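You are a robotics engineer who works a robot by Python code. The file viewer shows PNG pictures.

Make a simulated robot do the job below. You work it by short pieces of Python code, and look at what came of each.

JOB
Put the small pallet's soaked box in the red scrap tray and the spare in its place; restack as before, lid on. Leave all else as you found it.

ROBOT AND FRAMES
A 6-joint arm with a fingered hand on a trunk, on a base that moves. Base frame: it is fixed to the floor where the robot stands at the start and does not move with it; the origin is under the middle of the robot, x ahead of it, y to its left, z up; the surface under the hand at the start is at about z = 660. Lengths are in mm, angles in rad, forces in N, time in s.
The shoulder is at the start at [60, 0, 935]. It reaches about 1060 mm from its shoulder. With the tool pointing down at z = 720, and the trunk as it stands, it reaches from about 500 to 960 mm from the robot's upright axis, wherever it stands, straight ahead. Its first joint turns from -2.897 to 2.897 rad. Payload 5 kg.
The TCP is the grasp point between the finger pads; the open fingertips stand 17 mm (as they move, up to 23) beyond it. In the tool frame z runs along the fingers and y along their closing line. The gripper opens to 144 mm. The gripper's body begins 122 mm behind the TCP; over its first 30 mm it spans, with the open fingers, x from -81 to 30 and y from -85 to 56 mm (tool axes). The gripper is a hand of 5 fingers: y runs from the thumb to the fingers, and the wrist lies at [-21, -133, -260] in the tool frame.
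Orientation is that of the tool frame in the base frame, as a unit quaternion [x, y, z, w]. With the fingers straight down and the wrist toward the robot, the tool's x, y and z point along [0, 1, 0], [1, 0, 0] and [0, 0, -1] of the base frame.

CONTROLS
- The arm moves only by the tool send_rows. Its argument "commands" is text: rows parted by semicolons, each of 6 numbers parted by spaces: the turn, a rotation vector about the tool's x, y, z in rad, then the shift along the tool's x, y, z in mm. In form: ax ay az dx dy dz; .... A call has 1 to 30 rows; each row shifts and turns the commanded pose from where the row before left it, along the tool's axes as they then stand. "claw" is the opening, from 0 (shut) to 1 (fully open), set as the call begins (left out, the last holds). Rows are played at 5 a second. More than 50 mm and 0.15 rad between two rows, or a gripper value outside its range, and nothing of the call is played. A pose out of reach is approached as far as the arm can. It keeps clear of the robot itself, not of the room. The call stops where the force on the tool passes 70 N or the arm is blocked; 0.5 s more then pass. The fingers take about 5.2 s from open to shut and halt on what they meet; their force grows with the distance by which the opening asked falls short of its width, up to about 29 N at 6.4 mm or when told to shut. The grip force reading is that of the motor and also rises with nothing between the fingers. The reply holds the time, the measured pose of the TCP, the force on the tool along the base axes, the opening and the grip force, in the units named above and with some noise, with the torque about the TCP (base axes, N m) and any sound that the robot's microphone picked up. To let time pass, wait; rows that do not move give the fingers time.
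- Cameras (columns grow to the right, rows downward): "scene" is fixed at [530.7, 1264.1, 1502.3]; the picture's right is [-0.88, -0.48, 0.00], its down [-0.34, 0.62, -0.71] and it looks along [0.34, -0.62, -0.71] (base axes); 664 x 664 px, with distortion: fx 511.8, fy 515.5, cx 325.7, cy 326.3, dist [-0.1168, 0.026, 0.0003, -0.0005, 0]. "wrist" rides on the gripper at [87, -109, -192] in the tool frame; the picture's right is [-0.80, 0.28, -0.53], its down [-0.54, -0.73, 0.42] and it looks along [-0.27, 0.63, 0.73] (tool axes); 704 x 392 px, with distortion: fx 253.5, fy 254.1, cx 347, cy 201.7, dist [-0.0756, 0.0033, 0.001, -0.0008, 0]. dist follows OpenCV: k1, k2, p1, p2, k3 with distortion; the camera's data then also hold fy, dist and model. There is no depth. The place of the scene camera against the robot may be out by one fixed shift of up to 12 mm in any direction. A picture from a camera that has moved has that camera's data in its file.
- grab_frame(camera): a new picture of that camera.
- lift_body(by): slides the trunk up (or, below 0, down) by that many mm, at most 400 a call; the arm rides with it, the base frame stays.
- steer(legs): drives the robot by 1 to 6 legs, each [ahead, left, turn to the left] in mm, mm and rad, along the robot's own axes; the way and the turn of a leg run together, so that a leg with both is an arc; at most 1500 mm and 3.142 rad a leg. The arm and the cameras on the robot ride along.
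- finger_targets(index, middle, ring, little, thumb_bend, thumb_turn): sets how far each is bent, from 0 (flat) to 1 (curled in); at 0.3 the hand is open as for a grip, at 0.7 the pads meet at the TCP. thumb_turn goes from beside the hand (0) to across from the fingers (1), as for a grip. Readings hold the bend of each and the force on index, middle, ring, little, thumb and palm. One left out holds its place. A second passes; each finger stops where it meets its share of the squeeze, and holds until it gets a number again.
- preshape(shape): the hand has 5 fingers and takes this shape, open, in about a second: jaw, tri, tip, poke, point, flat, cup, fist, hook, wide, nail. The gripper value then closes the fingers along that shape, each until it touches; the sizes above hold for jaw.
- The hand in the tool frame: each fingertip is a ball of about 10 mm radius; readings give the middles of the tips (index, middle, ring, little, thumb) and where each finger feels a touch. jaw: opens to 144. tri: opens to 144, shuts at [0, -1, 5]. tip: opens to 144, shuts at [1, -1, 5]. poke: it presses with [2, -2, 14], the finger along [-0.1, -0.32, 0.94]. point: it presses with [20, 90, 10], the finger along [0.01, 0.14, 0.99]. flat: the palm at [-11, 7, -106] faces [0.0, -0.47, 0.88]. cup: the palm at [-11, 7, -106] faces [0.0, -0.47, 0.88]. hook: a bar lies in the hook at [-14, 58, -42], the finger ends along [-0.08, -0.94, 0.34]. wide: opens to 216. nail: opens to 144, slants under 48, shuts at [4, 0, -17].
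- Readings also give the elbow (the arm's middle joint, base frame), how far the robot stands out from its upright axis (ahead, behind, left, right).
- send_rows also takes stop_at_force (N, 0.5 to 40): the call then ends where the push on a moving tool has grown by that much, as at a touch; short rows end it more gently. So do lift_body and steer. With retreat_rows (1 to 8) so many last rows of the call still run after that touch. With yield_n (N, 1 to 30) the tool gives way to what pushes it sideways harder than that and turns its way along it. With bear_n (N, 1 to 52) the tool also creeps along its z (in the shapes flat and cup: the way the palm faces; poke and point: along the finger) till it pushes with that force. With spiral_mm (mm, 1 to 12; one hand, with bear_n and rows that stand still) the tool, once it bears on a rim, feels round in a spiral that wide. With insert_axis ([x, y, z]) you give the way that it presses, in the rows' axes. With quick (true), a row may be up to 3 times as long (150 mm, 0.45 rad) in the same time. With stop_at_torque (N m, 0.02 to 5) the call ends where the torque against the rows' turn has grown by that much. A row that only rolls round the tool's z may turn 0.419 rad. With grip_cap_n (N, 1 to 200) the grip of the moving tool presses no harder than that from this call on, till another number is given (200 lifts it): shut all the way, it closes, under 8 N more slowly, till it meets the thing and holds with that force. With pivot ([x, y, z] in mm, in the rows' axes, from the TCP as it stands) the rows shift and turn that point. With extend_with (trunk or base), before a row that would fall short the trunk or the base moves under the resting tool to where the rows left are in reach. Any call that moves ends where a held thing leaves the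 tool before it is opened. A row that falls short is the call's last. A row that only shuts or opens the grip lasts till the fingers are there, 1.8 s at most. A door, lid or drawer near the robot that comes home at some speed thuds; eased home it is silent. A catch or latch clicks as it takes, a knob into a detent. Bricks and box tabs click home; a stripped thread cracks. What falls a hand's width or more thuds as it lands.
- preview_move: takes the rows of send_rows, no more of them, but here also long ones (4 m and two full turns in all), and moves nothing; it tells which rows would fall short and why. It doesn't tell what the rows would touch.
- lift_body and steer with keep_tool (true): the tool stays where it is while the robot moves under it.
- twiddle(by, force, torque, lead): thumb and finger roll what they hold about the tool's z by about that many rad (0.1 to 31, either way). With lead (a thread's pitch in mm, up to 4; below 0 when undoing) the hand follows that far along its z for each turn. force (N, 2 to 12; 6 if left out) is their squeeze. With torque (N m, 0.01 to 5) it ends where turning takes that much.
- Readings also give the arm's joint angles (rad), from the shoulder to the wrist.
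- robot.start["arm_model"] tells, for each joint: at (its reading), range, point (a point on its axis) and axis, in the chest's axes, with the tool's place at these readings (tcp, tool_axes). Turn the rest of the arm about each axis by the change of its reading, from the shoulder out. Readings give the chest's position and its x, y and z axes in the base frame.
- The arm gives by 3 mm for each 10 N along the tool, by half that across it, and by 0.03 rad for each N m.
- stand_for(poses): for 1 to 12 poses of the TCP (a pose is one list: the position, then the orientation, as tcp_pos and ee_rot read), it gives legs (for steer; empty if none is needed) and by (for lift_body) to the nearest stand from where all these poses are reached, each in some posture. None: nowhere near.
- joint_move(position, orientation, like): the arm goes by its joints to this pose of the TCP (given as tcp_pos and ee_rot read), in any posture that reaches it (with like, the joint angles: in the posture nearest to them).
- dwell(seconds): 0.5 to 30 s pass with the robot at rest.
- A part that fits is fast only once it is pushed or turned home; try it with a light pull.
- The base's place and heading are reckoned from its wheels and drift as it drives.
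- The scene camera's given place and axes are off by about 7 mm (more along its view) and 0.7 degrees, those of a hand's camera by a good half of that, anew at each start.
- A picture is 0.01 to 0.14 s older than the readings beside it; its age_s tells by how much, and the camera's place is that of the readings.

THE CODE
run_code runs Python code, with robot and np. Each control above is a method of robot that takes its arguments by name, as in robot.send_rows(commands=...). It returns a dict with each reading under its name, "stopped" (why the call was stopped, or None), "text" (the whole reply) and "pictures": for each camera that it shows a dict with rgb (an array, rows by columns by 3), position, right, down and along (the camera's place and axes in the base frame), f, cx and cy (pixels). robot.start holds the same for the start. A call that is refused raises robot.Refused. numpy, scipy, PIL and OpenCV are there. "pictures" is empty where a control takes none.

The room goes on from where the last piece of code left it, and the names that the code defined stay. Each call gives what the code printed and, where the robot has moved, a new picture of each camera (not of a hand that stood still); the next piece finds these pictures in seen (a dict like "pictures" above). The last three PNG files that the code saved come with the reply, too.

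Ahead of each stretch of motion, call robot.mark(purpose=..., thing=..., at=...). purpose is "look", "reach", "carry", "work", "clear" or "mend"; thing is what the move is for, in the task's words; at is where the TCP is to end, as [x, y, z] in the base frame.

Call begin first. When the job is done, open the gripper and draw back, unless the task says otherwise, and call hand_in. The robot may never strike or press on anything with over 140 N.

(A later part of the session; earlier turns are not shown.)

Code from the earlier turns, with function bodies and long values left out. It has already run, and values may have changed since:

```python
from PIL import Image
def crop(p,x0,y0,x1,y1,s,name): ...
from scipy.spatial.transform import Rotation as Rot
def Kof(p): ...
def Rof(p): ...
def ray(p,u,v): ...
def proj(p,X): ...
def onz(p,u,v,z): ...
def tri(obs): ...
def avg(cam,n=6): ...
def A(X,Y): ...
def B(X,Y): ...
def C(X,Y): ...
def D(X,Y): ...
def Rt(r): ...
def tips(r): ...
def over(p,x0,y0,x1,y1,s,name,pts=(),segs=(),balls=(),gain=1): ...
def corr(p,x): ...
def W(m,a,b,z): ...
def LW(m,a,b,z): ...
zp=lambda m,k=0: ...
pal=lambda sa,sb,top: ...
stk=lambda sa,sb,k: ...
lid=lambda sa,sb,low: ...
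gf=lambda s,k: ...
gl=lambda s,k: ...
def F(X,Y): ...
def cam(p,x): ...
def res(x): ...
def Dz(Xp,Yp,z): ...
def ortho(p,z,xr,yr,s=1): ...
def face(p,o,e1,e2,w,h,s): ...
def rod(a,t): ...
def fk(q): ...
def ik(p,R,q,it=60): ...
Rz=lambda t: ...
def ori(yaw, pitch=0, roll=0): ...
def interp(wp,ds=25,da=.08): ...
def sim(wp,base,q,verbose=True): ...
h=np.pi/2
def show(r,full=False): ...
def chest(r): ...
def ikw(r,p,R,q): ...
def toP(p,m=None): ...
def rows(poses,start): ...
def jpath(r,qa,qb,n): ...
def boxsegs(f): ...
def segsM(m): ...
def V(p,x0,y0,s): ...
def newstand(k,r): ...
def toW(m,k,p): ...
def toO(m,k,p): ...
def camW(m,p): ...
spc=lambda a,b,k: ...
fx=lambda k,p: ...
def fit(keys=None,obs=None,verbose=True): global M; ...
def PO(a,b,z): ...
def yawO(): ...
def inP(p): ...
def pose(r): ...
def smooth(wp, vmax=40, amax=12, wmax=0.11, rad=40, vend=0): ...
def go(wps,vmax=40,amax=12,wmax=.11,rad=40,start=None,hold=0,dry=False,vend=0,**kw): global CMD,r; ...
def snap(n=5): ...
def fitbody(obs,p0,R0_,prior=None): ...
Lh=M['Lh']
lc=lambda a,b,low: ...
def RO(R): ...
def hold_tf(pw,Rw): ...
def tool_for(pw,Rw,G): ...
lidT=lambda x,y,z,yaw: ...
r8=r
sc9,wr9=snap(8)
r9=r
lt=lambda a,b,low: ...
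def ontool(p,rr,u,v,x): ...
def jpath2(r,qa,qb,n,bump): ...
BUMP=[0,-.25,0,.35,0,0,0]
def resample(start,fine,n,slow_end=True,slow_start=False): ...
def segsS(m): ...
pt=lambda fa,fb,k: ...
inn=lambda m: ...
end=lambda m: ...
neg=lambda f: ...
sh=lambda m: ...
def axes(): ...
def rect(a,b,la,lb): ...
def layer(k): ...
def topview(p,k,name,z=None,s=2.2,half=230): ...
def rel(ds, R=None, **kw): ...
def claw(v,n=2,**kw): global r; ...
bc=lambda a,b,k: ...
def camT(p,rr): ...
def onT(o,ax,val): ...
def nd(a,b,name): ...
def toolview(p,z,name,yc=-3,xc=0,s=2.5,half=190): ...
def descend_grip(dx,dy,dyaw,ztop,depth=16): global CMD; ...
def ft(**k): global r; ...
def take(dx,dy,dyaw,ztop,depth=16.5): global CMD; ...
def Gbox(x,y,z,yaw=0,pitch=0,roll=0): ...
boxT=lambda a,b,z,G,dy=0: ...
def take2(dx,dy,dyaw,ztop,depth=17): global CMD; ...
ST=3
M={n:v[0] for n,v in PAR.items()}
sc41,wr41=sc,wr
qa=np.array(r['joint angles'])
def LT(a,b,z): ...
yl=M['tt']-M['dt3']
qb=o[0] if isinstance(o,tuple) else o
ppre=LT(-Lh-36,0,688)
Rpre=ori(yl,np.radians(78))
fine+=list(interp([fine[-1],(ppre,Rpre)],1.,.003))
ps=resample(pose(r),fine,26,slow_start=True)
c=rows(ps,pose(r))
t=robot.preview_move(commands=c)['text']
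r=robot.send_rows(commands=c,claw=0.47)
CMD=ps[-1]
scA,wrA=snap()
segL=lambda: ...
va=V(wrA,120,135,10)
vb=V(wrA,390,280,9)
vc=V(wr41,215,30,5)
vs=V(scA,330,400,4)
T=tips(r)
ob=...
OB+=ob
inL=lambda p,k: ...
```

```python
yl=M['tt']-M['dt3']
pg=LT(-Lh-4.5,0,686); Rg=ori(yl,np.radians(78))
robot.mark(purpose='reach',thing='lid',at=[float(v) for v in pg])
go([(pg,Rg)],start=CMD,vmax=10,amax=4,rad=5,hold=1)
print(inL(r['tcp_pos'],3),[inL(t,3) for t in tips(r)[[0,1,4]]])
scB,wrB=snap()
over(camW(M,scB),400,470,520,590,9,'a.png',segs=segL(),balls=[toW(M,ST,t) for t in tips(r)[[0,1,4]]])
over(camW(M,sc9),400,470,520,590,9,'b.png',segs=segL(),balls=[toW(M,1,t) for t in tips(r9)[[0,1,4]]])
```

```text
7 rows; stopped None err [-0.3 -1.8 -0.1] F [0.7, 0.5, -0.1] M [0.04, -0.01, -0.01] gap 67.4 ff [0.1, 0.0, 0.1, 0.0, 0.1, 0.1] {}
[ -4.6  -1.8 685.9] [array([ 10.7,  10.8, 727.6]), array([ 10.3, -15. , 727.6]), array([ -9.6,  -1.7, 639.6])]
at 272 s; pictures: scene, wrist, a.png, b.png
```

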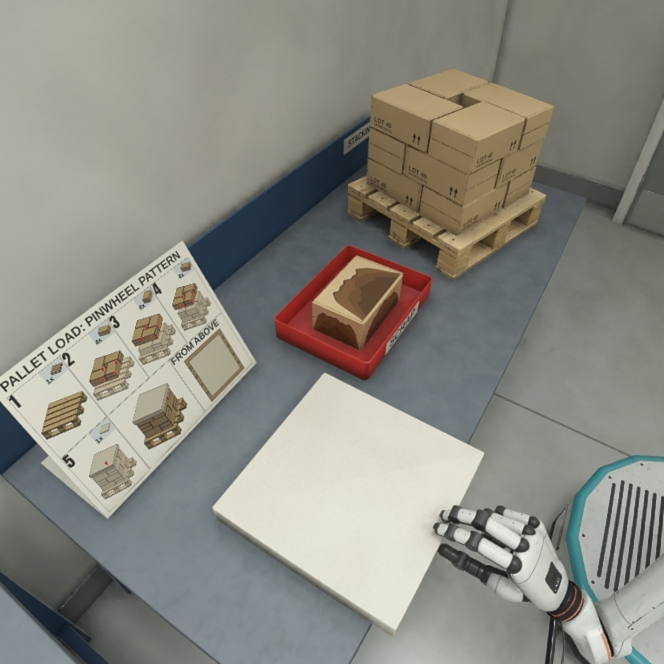

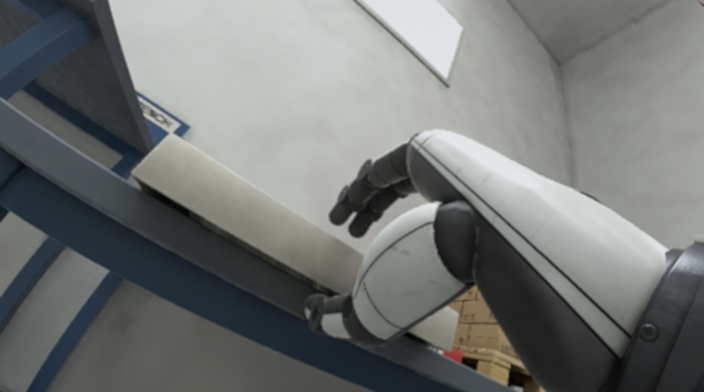

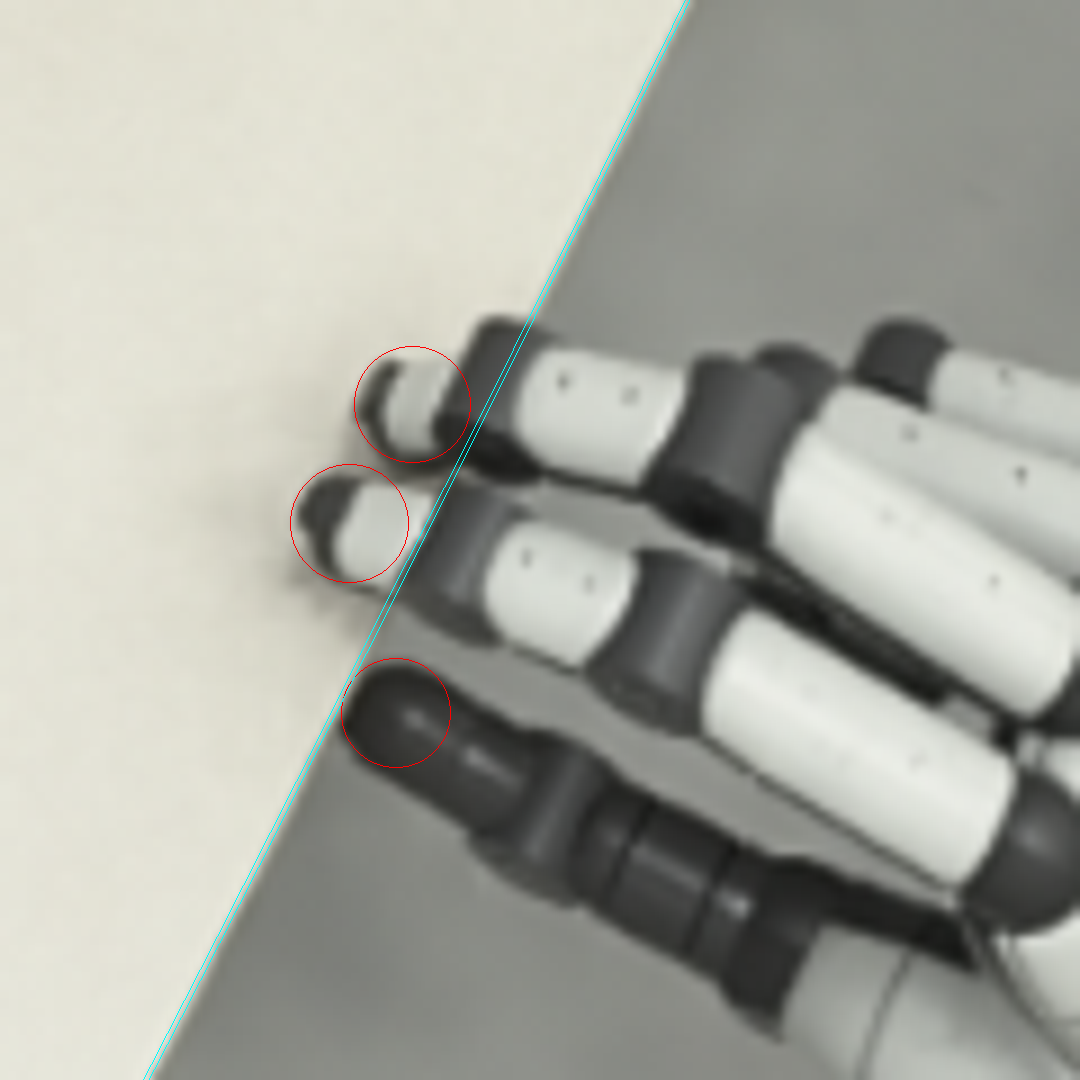

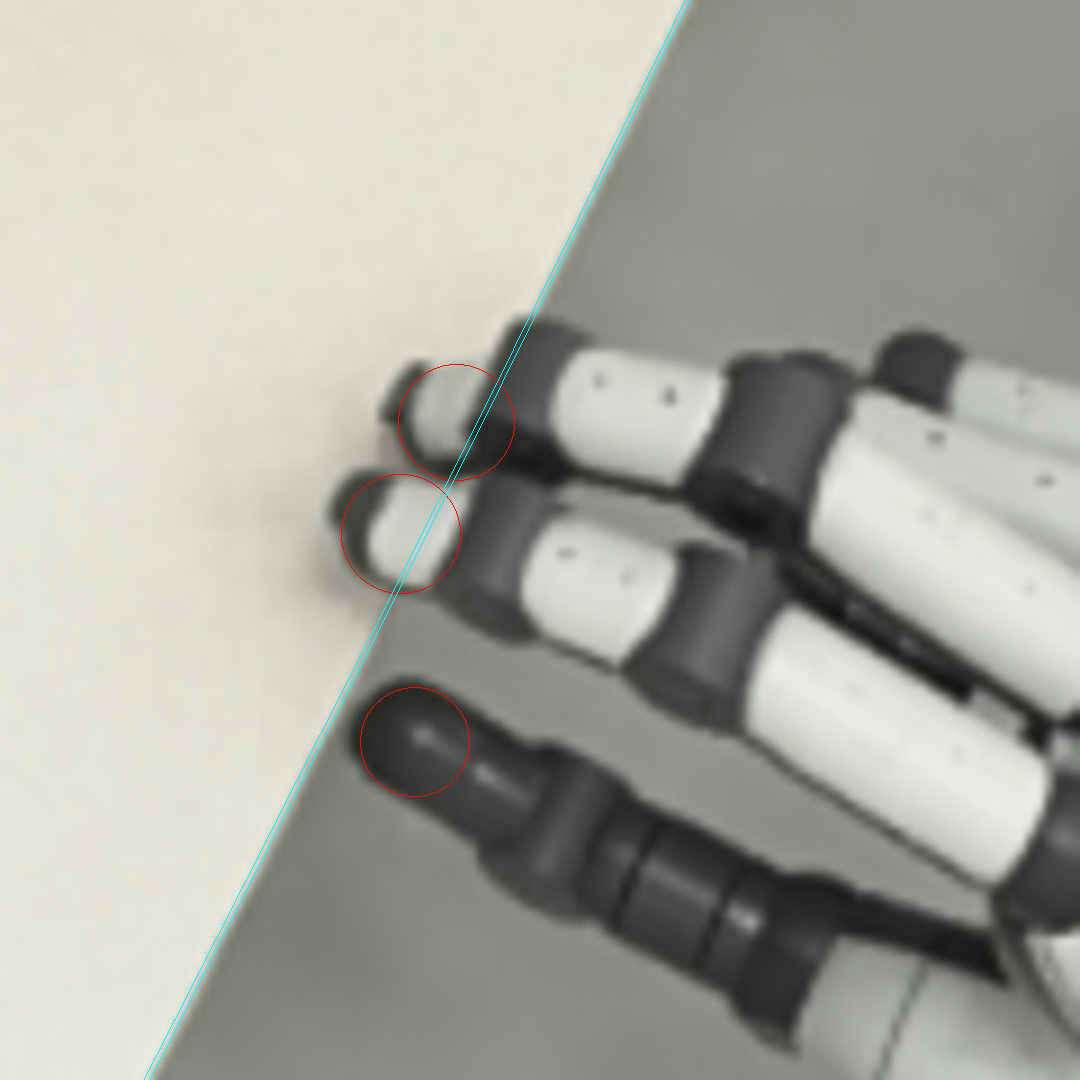

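```python
pg=LT(-Lh-3.2,0,686)
go([(pg,Rg)],start=CMD,vmax=3,amax=3,rad=1,hold=4,claw=0)
show(r,True); rG=r
scC,wrC=snap()
over(camW(M,scC),190,350,664,664,2.8,'a.png',segs=segL(),balls=[toW(M,ST,t) for t in tips(r)[[0,1,4]]])
over(camW(M,wrC),0,0,704,392,2,'b.png',segs=segL())
print([inL(t,3) for t in tips(r)[[0,1,4]]])
```

```text
5 rows; stopped None err [-2.2 -2.6  1.5] F [0.2, -0.3, -0.5] M [0.03, 0.07, -0.03] gap 36.8 ff [2.5, 2.6, 0.0, 0.0, 5.0, 0.1] {'mean force': [0.0, 0.12, 0.53], 'touch': [[11.8, 18.6, 7.0], [-12.3, 19.4, 8.5], None, None, [-0.6, -24.5, 10.1]]}
time_s: 273.2
tcp_pos: [526.3, 879.9, 687.5]
ee_rot: [0.571, 0.526, 0.427, 0.463]
force: [0.2, -0.3, -0.5]
mean force: [0.0, 0.12, 0.53]
moment: [0.03, 0.07, -0.03]
finger_gap: 36.8
grip_force: 29.0
shape: tri
bend: [0.6, 0.6, 0.95, 0.96, 0.59, 1.0]
finger forces: [2.5, 2.6, 0.0, 0.0, 5.0, 0.1]
fingertips: [[11.7, 27.4, 6.4], [-12.9, 26.9, 5.8], [-34.4, -9.6, -79.3], [-51.2, -11.9, -88.5], [0.4, -31.9, 4.4]]
touch: [[11.8, 18.6, 7.0], [-12.3, 19.4, 8.5], -, -, [-0.6, -24.5, 10.1]]
joint angles: [-1.004, 1.274, 0.0, 1.634, 1.934, -2.428, 0.716]
elbow: [171.7, 768.7, 1004.0]
joints allow a turn about the tool's z of: [3.491, -2.443]
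trunk travel left (down, up): [-344.0, 246.0]
robot x, y, heading: [-77.1, 477.3, -0.005]
stands out: [629.0, 319.0, 530.0, 319.0]
chest position: [-73.6, 476.4, 935.8]
chest axes: [[1.0, -0.001, -0.0007], [0.001, 1.0, -0.0018], [0.0007, 0.0018, 1.0]]
[array([  6.8,   8.9, 713. ]), array([  6.1, -15.7, 712.6]), array([ -7.4,  -2.4, 655.4])]
at 273 s; pictures: scene, wrist, a.png, b.png
```

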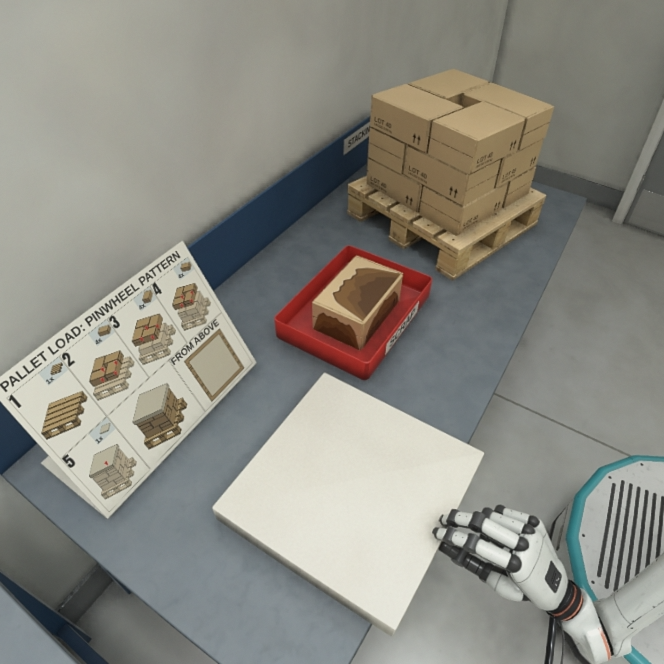

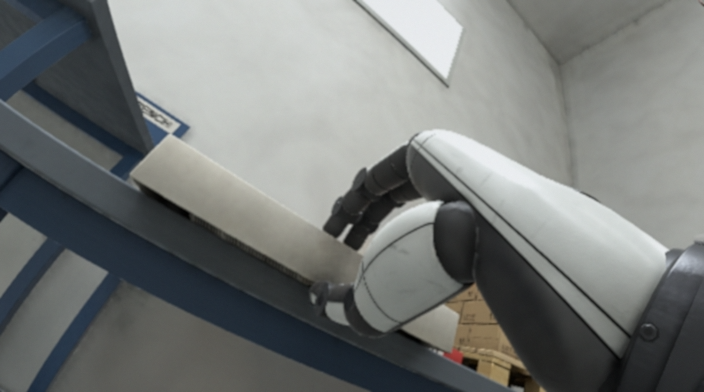

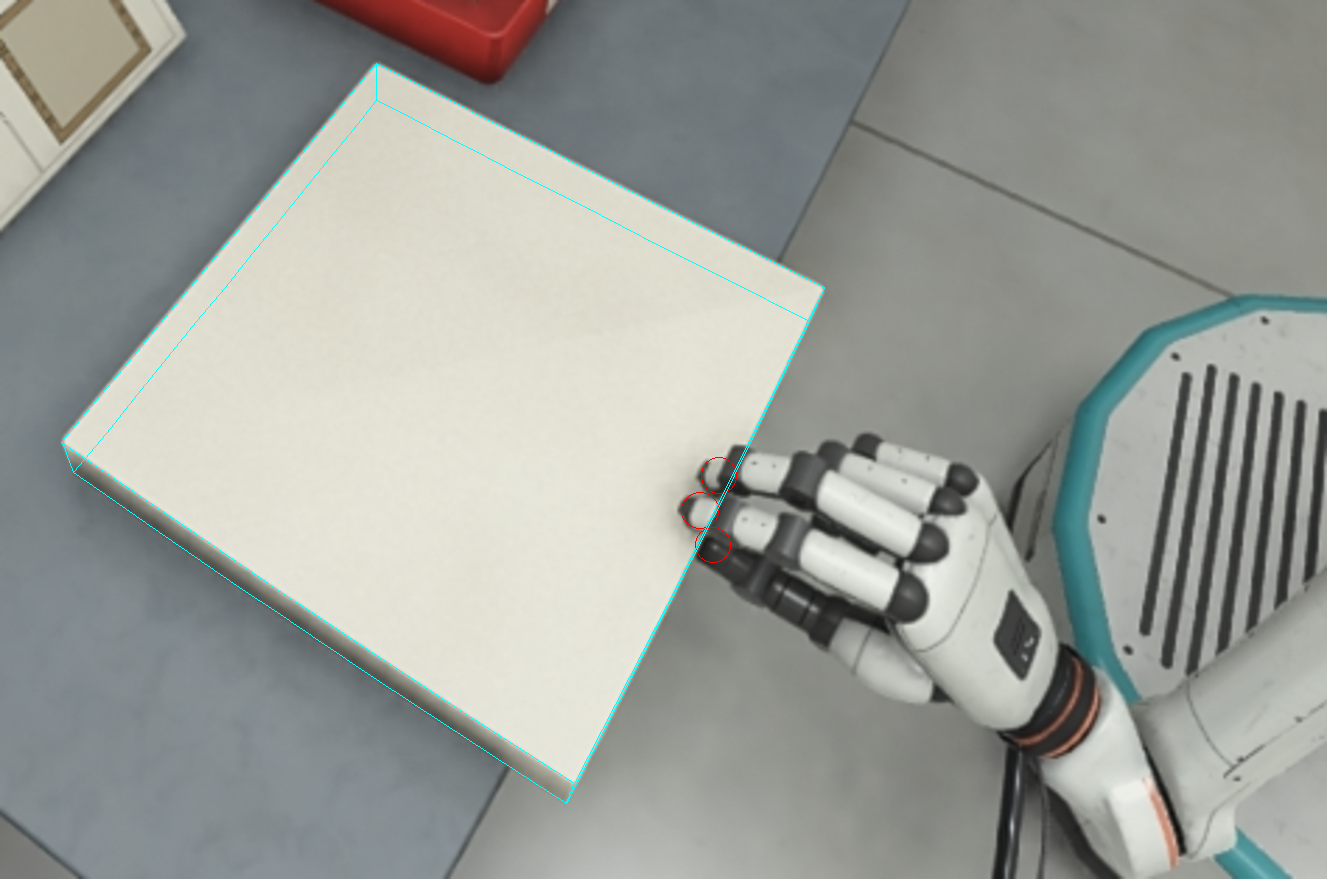

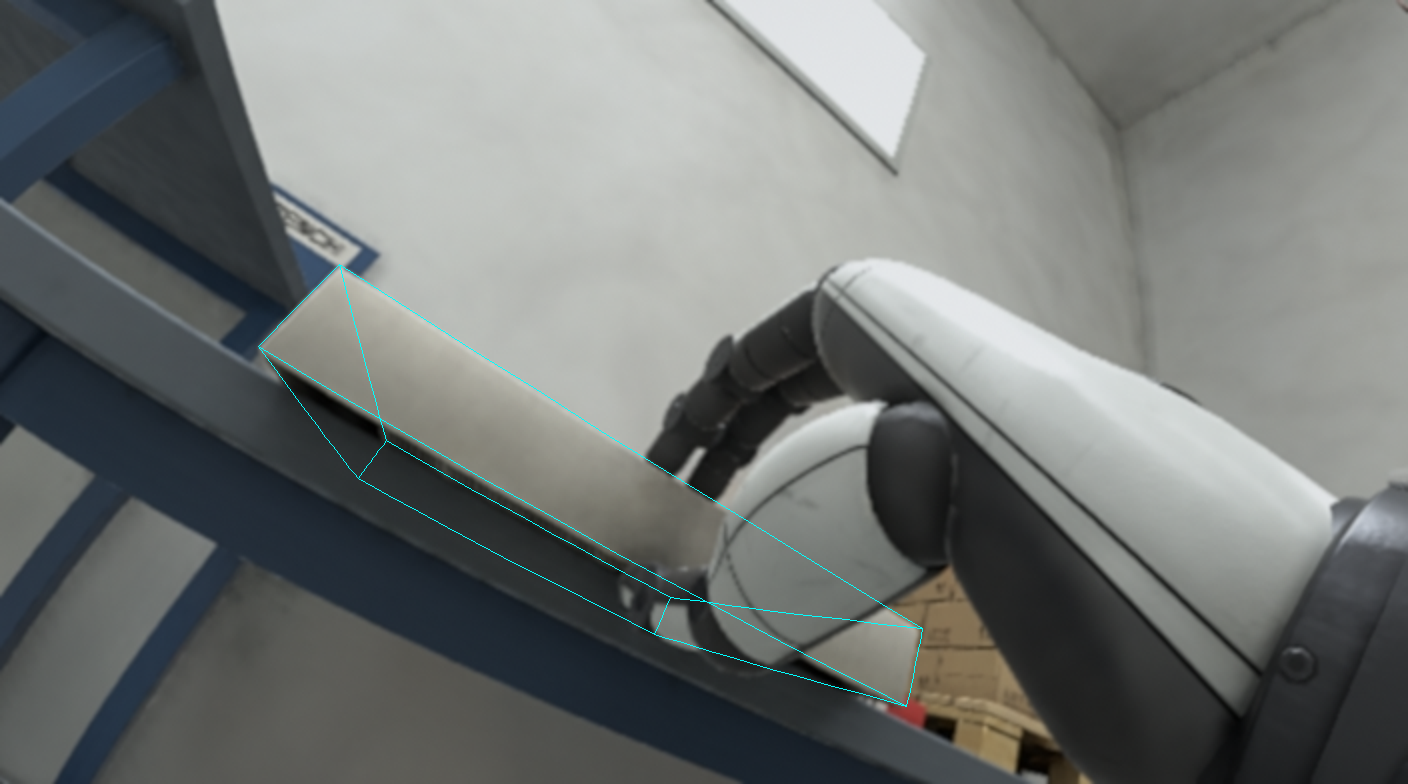

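```python
r=robot.dwell(seconds=0.8); show(r,True); rG=r
scC,wrC=snap()
over(camW(M,scC),190,350,664,664,2.8,'a.png',segs=segL(),balls=[toW(M,ST,t) for t in tips(r)[[0,1,4]]])
over(camW(M,wrC),0,0,704,392,2,'b.png',segs=segL())
print([inL(t,3) for t in tips(r)[[0,1,4]]])
```

```text
time_s: 274.0
tcp_pos: [526.3, 882.1, 687.8]
ee_rot: [0.572, 0.526, 0.429, 0.461]
force: [-2.3, -1.3, 3.0]
mean force: [-1.07, -0.24, 1.96]
moment: [0.22, 0.04, 0.06]
finger_gap: 28.0
grip_force: 28.7
shape: tri
bend: [0.63, 0.63, 1.0, 1.0, 0.62, 1.0]
finger forces: [13.0, 11.3, 0.1, 0.0, 27.0, 0.0]
fingertips: [[12.9, 22.4, 5.1], [-12.5, 24.3, 4.9], [-35.0, -8.7, -89.0], [-51.6, -9.3, -97.2], [0.5, -24.2, 3.0]]
touch: [[13.1, 17.7, 7.3], [-11.8, 17.0, 6.8], -, -, [-4.9, -24.2, 15.6]]
joint angles: [-1.005, 1.272, 0.0, 1.637, 1.936, -2.424, 0.719]
elbow: [170.0, 769.6, 1004.4]
trunk travel left (down, up): [-344.0, 246.0]
robot x, y, heading: [-77.2, 477.3, -0.005]
stands out: [627.0, 319.0, 530.0, 319.0]
chest position: [-73.8, 476.3, 935.8]
chest axes: [[1.0, -0.001, -0.0005], [0.001, 1.0, -0.0018], [0.0005, 0.0018, 1.0]]
[array([  4.3,  12.2, 708.7]), array([  4.6, -13.2, 710.5]), array([ -7.4,   0. , 663.5])]
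at 274 s; pictures: scene, wrist, a.png, b.png
```

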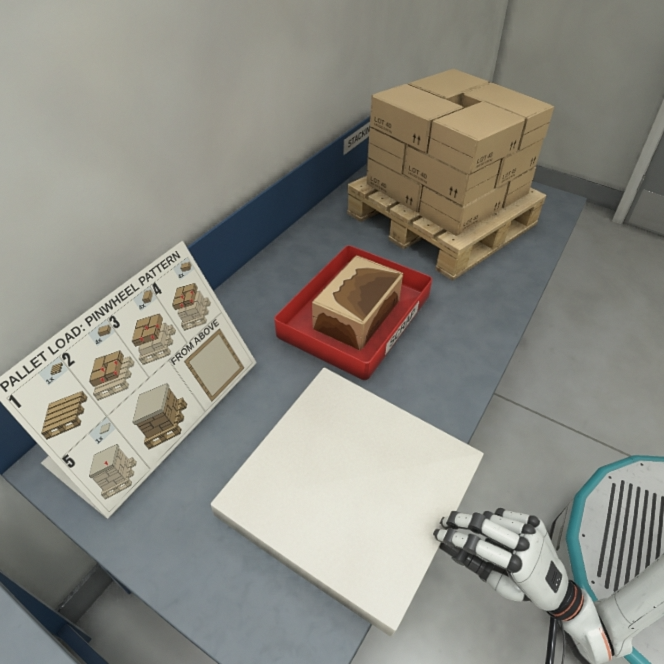

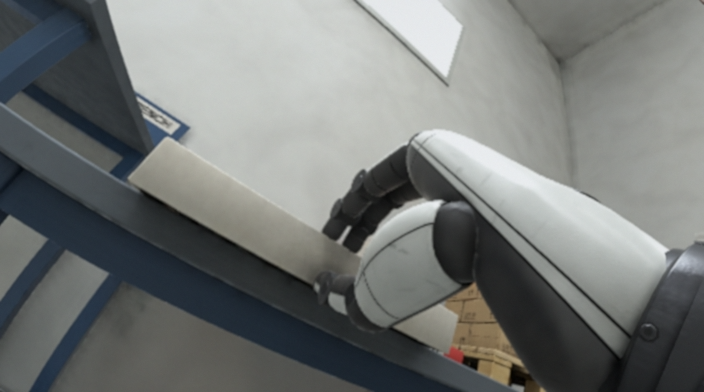

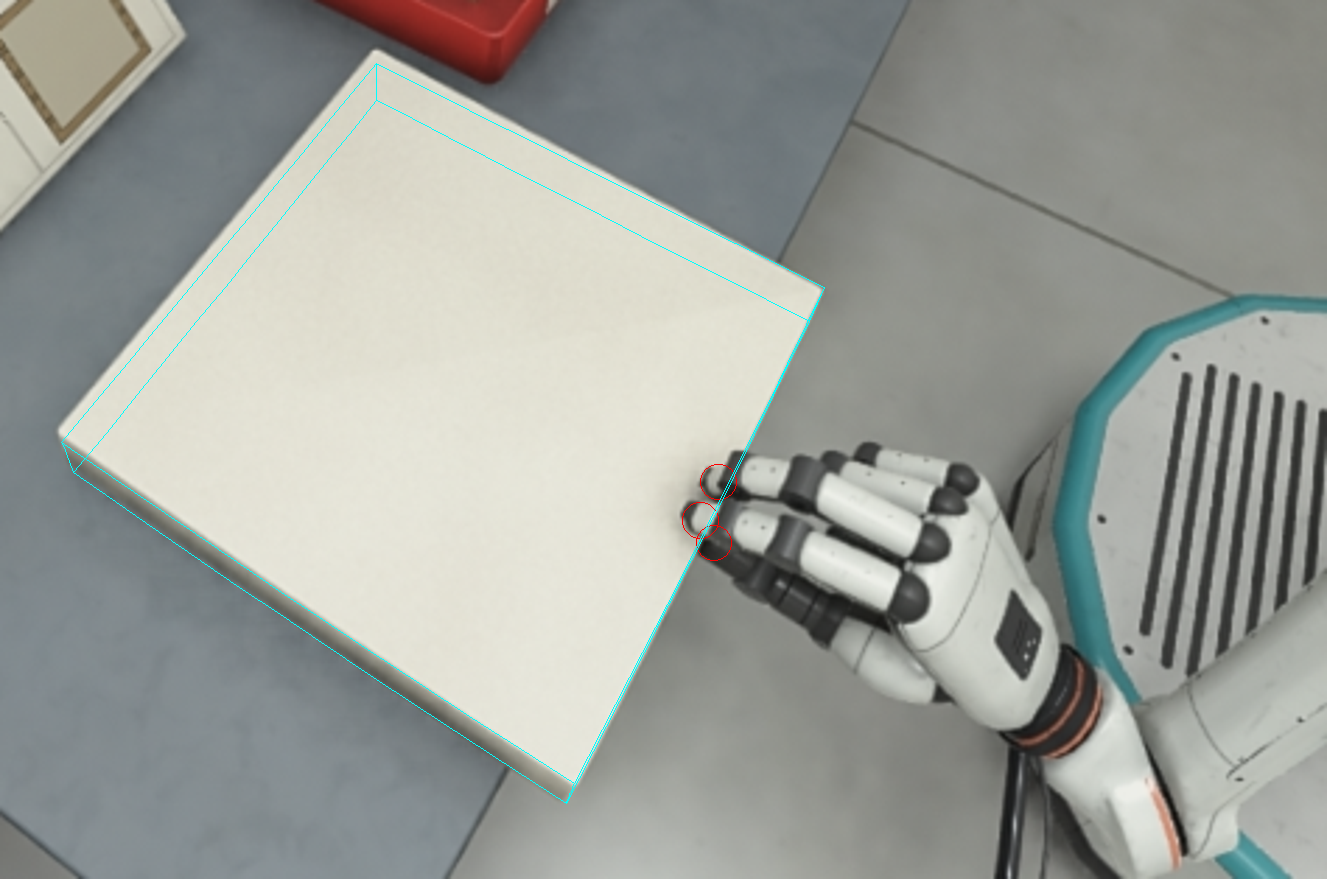

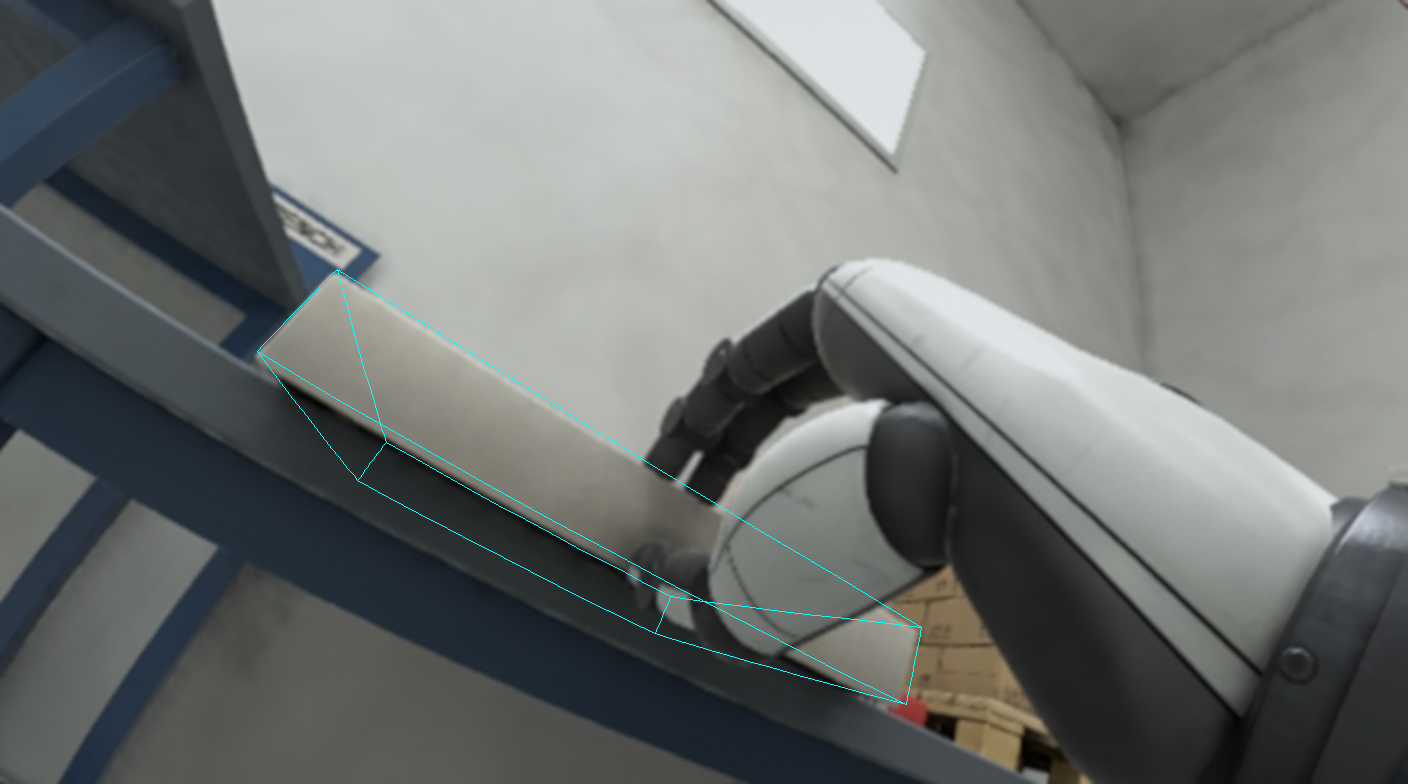

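```python
robot.mark(purpose='carry',thing='lid',at=[float(v) for v in PO(-Lh-8,0,1000)])
p_,R_=CMD
go([(p_+[0,0,40],R_),(p_+[0,-15,130],R_)],start=CMD,vmax=22,amax=5,rad=20)
show(r); rH=r
scD,wrD=snap()
crop(scD,170,290,570,664,3.2,'a.png')
Image.fromarray(wrD['rgb']).resize((1408,784),Image.BICUBIC).save('b.png')
```

```text
10 rows; stopped None err [-0.9  0.6 -0.5] F [0.5, -0.2, -1.8] M [0.03, 0.2, -0.02] gap 27.0 ff [11.2, 11.1, 0.0, 0.1, 30.7, 0.0] {'touch': [[12.3, 14.2, 6.8], [-11.3, 15.9, 7.0], None, None, [-6.0, -26.4, 14.9]]}
{'stopped': None, 'time_s': 276.5, 'tcp_pos': [527.6, 868.1, 815.5], 'ee_rot': [0.571, 0.529, 0.427, 0.46], 'force': [0.5, -0.2, -1.8], 'moment': [0.03, 0.2, -0.02], 'finger_gap': 27.0, 'grip_force': 28.9, 'finger forces': [11.2, 11.1, 0.0, 0.1, 30.7, 0.0], 'joint angles': [-0.988, 0.92, 0.0, 1.906, 1.826, -2.325, 0.572], 'robot x, y, heading': [-77.2, 477.3, -0.005], 'chest position': [-73.5, 476.4, 935.8]}
{'touch': [[12.3, 14.2, 6.8], [-11.3, 15.9, 7.0], None, None, [-6.0, -26.4, 14.9]], "joints allow a turn about the tool's z of": [3.665, -2.094]}
at 276 s; pictures: scene, wrist, a.png, b.png
```

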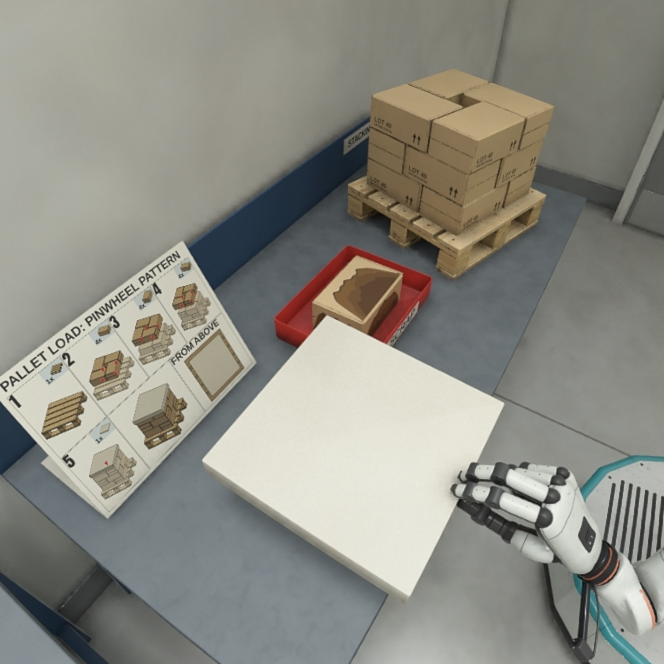

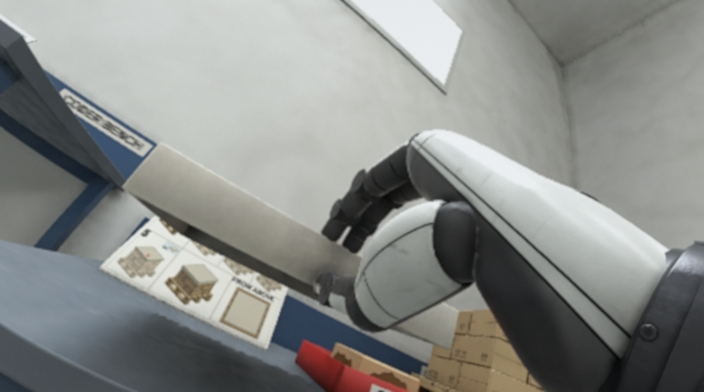

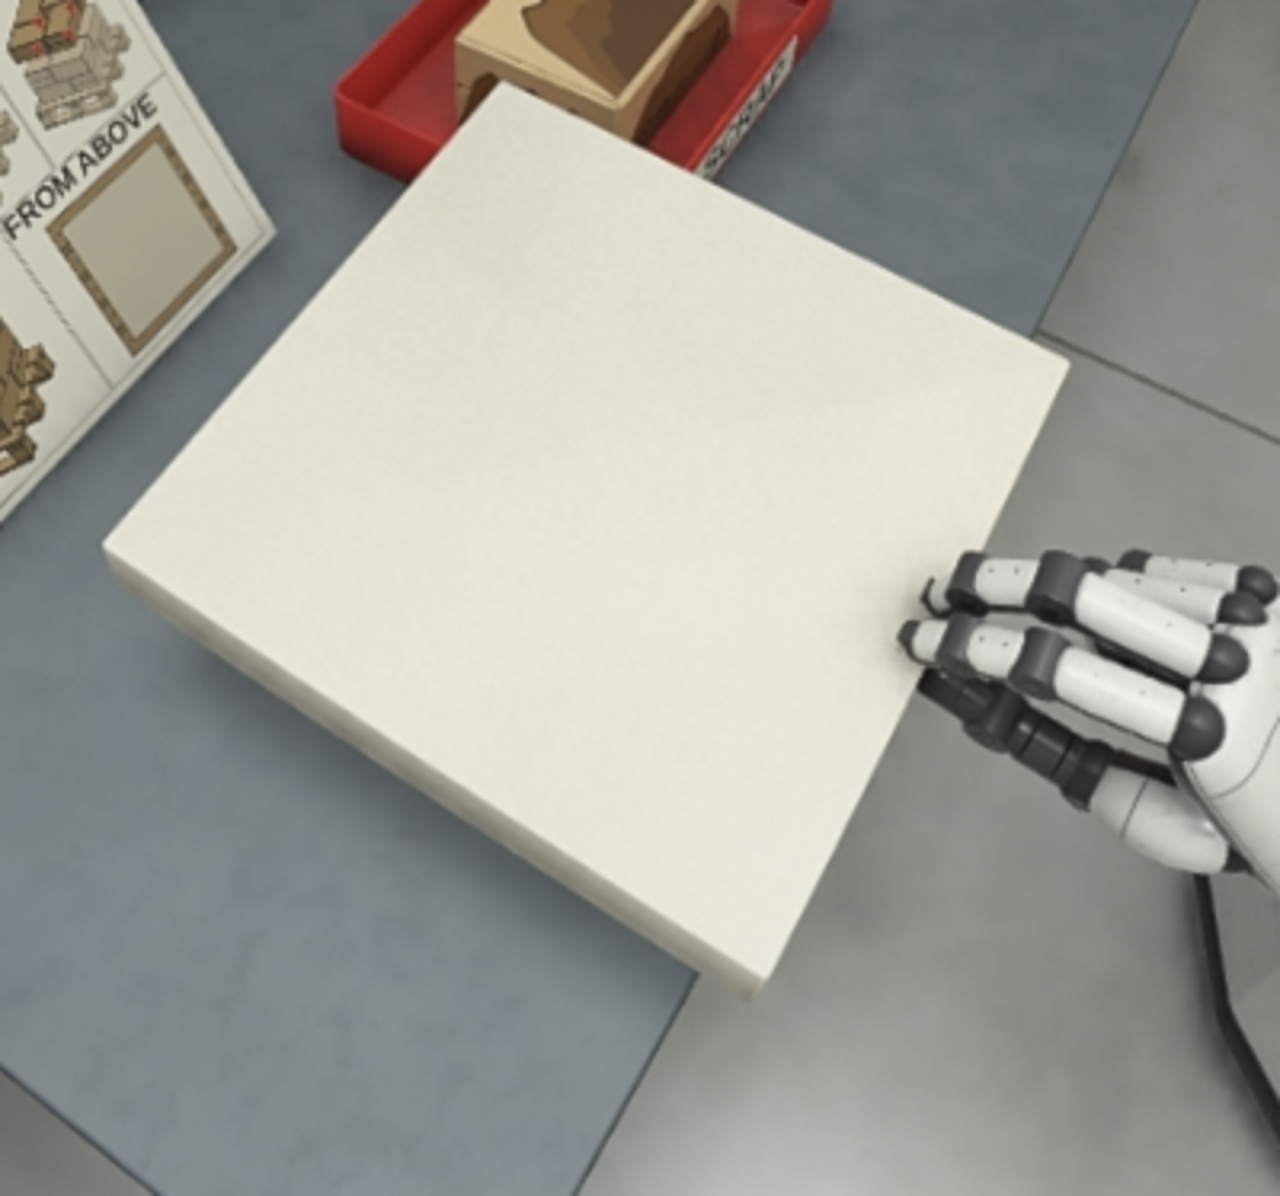

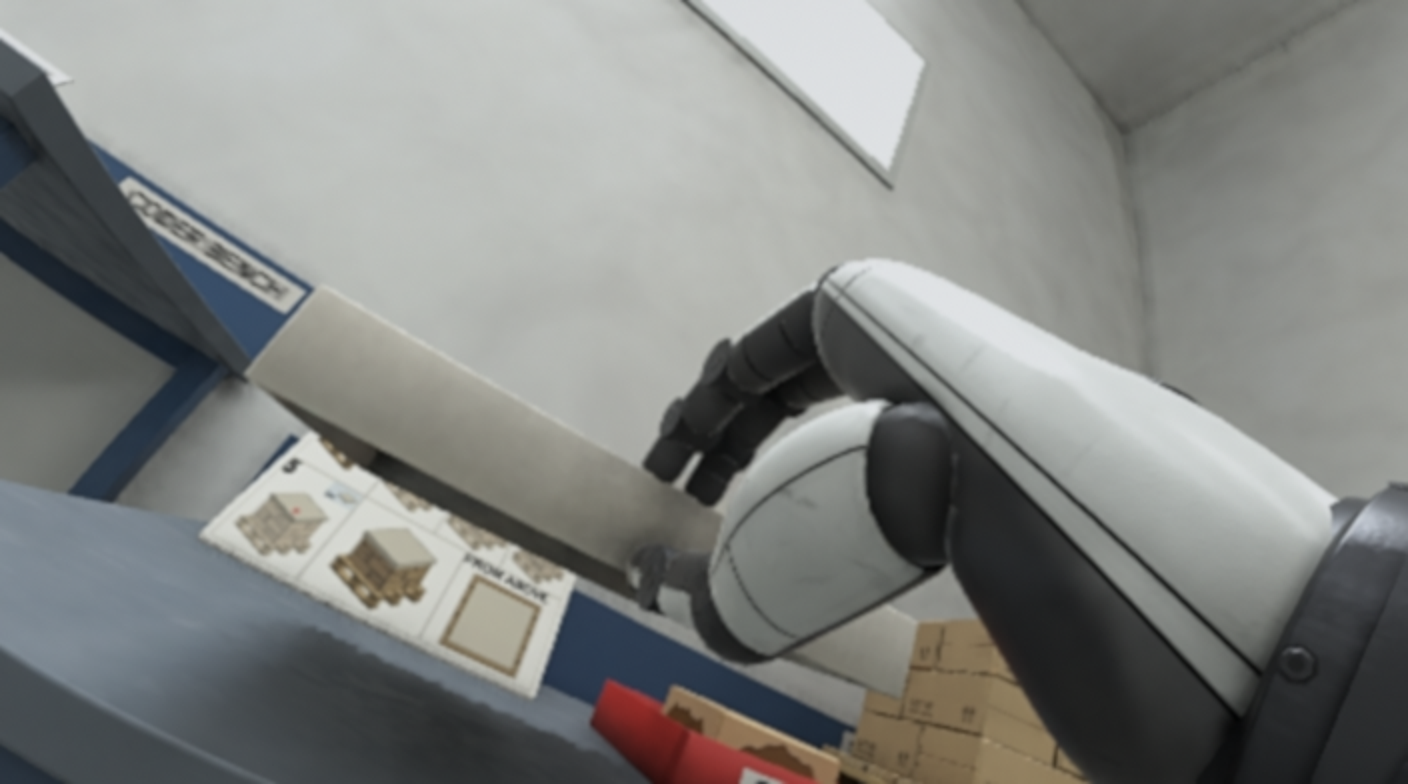

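```python
vs=V(scD,170,290,3.2); vw=V(wrD,0,0,2)
pl,Rld=fitbody([(lc(1,-1,0),vs(501,79)),(lc(1,1,0),vs(102,545)),(lc(-1,-1,0),vs(1072,362)),(lc(-1,1,0),vs(766,977)),(lc(-1,1,1),vs(751,1001)),
(lc(-1,1,0),vw(322,284)),(lc(-1,1,1),vw(245,370)),(lc(-1,-1,0),vw(919,621)),(lc(-1,-1,1),vw(904,698))],np.array([695,862,835.]),Rz(-.07))
GL=hold_tf(pl,Rld); print(GL[0],Rot.from_matrix(GL[1]).as_euler('ZYX',degrees=True))
wps=[lidT(720,740,900,-.10),lidT(760,480,1050,-.17),lidT(810,200,1058,-.28),lidT(M['cx'],M['cy'],1045,M['th'])]
ps=go(wps,vmax=42,amax=8,rad=90,dry=True,start=CMD)
for p,R in ps:
    Rw=Rz(M['dt3'])@R@GL[1]; c=toW(M,3,p+R@GL[0]); cs=[toP(c+Rw@np.array(lc(a,b,1))) for a in(-1,1) for b in(-1,)]
    print(p,cs)
```

```text
pos [693.3 864.4 837.8] ypr deg [-3.7 -3.4 -2.2] res [ 0.2  0.5 -0.1 -0.1 -1.1  0.4 -0.   0.8 -0.6  0.8  0.4 -1.2  0.6  1.5  1.1 -0.1 -0.4 -0.2]
[  0.3  58.8 166.2] [ 90.1 -74.3 177.6]
27 every row is in reach
fingertips at the last pose, as now bent (base frame): [[691.0, 50.0, 1096.0], [682.0, 26.0, 1096.0], [578.0, 41.0, 1093.0], [565.0, 28.0, 1093.0], [674.0, 44.0, 1051.0]]
[529.3 863.6 819.8] [array([-554.1,  550. ,  795.4]), array([-227.6,  645.5,  816.4])]
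[531.2 854.1 829.2] [array([-549.4,  541.8,  804.2]), array([-222.5,  636.5,  823.4])]
[534.3 839.  844. ] [array([-541.8,  528.7,  818.1]), array([-214.5,  622.3,  834.6])]
[538.6 818.3 864.4] [array([-531.5,  510.8,  837.1]), array([-203.5,  602.8,  849.8])]
[543.9 791.6 889.8] [array([-518.2,  487.6,  861. ]), array([-189.5,  577.6,  869.2])]
[549.9 760.3 916.6] [array([-503. ,  460.3,  886.6]), array([-173.6,  547.8,  890.8])]
[555.7 727.7 941.8] [array([-487.5,  431.6,  910.8]), array([-157.3,  516.4,  912.4])]
[561.4 693.7 965.1] [array([-471.5,  401.6,  933.7]), array([-140.6,  483.3,  933.9])]
[566.9 658.5 986.7] [array([-455.3,  370.4,  955.3]), array([-123.6,  448.9,  955.3])]
[ 572.5  623.2 1008.1] [array([-439. ,  339. ,  976.6]), array([-106.6,  414.2,  976.6])]
[ 578.   587.9 1029.4] [array([-422.8,  307.7,  998. ]), array([-89.6, 379.5, 998. ])]
[ 583.7  552.  1049.6] [array([-406.2,  275.8, 1018.2]), array([ -72.3,  344.2, 1018.2])]
[ 590.2  514.1 1065.6] [array([-388.6,  242.3, 1034.1]), array([ -53.8,  306.6, 1034.1])]
[ 597.2  474.7 1076.7] [array([-370.2,  207.6, 1045.3]), array([ -34.5,  267. , 1045.3])]
[ 604.8  434.2 1082.9] [array([-351.1,  172.1, 1051.4]), array([ -14.6,  226.2, 1051.4])]
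[ 612.8  393.4 1084.7] [array([-331.8,  136.4, 1053.3]), array([   5.6,  184.8, 1053.3])]
[ 620.8  352.6 1086. ] [array([-312.5,  100.7, 1054.6]), array([  25.7,  143.3, 1054.6])]
[ 628.8  311.8 1087.2] [array([-293.2,   65.1, 1055.7]), array([  45.7,  101.9, 1055.7])]
[ 636.6  270.9 1087.6] [array([-274. ,   29.4, 1056.1]), array([  65.4,   60.4, 1056.1])]
[ 644.2  230.  1087.1] [array([-255.1,   -6.4, 1055.7]), array([  84.8,   19. , 1055.7])]
[ 651.4  189.  1085.7] [array([-236.3,  -42.3, 1054.2]), array([ 104. ,  -22.5, 1054.2])]
[ 658.4  148.  1083.4] [array([-217.8,  -78.2, 1051.9]), array([ 122.8,  -64. , 1051.9])]
[ 664.6  111.4 1080.9] [array([-201.3, -110.3, 1049.5]), array([ 139.4, -101.1, 1049.5])]
[ 669.4   82.5 1079. ] [array([-188.3, -135.6, 1047.6]), array([ 152.5, -130.3, 1047.6])]
[ 672.9   61.4 1077.7] [array([-178.9, -154.1, 1046.2]), array([ 162. , -151.5, 1046.2])]
[ 675.2   48.2 1076.8] [array([-172.9, -165.7, 1045.4]), array([ 168. , -164.9, 1045.4])]
[ 676.1   42.7 1076.4] [array([-170.4, -170.4, 1045. ]), array([ 170.4, -170.4, 1045. ])]
at 276 s; pictures: scene, wrist
```

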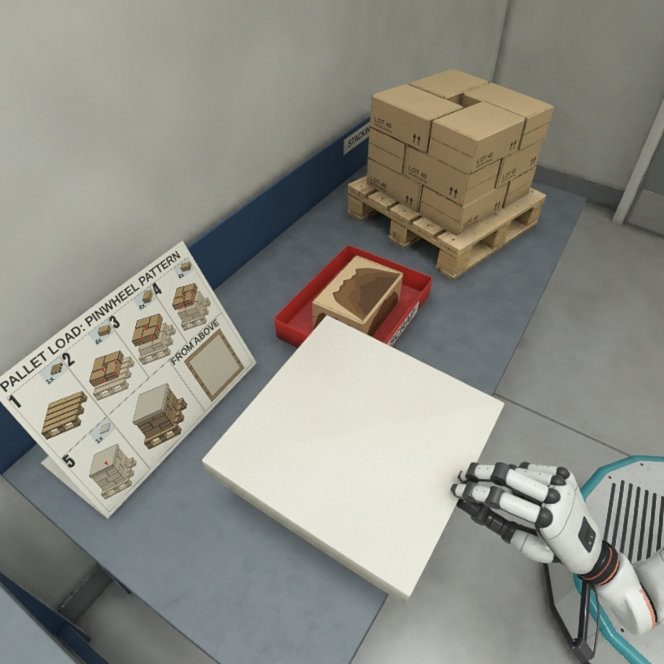

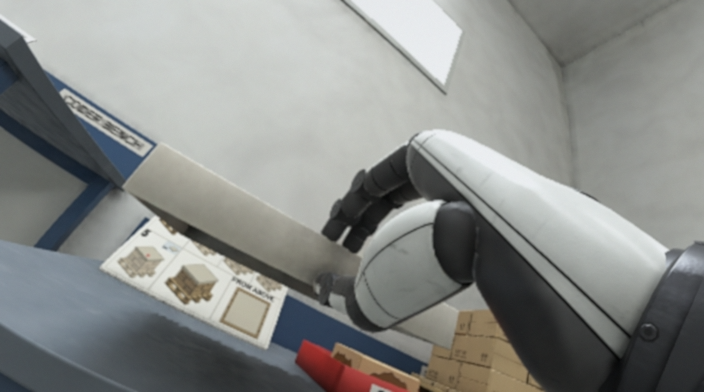

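```python
wps=[lidT(720,740,905,-.10),lidT(760,480,1058,-.17),lidT(810,200,1064,-.28),lidT(M['cx'],M['cy'],1046,M['th'])]
go(wps,vmax=42,amax=8,rad=90,start=CMD)
show(r); rI=r
scE,wrE=snap()
def segH():
    p,R=pose(r); Rw=Rz(M['dt3'])@R@GL[1]; c=toW(M,3,p+R@GL[0])
    return boxsegs(lambda a,b,k:c+Rw@np.array(lc(a,b,k)))
segS=lambda:boxsegs(lambda a,b,k:stk(a,b,2+k)(M))
crop(scE,350,20,600,220,5,'a.png')
Image.fromarray(wrE['rgb']).resize((1408,784),Image.BICUBIC).save('b.png')
over(camW(M,wrE),0,0,704,392,2,'c.png',segs=segH()+segS(),gain=1.5)
```

```text
27 rows; stopped None err [ 2.3 -0.5  0.2] F [-0.2, -0.3, -1.4] M [0.05, 0.18, -0.02] gap 25.6 ff [10.8, 12.1, 0.0, 0.0, 31.9, 0.0] {'touch': [[12.2, 16.4, 7.0], [-13.5, 16.5, 8.1], None, None, [-6.4, -24.9, 14.9]]}
{'stopped': None, 'time_s': 283.0, 'tcp_pos': [678.4, 42.2, 1077.6], 'ee_rot': [0.663, 0.44, 0.357, 0.49], 'force': [-0.2, -0.3, -1.4], 'moment': [0.05, 0.18, -0.02], 'finger_gap': 25.6, 'grip_force': 28.9, 'finger forces': [10.8, 12.1, 0.0, 0.0, 31.9, 0.0], 'joint angles': [0.693, 0.461, 0.0, 1.758, 0.017, -1.255, 0.675], 'robot x, y, heading': [-77.1, 477.3, -0.005], 'chest position': [-74.7, 474.2, 936.0]}
{'touch': [[12.2, 16.4, 7.0], [-13.5, 16.5, 8.1], None, None, [-6.4, -24.9, 14.9]], "joints allow a turn about the tool's z of": [2.269, -3.316]}
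at 283 s; pictures: scene, wrist, a.png, b.png, c.png
```

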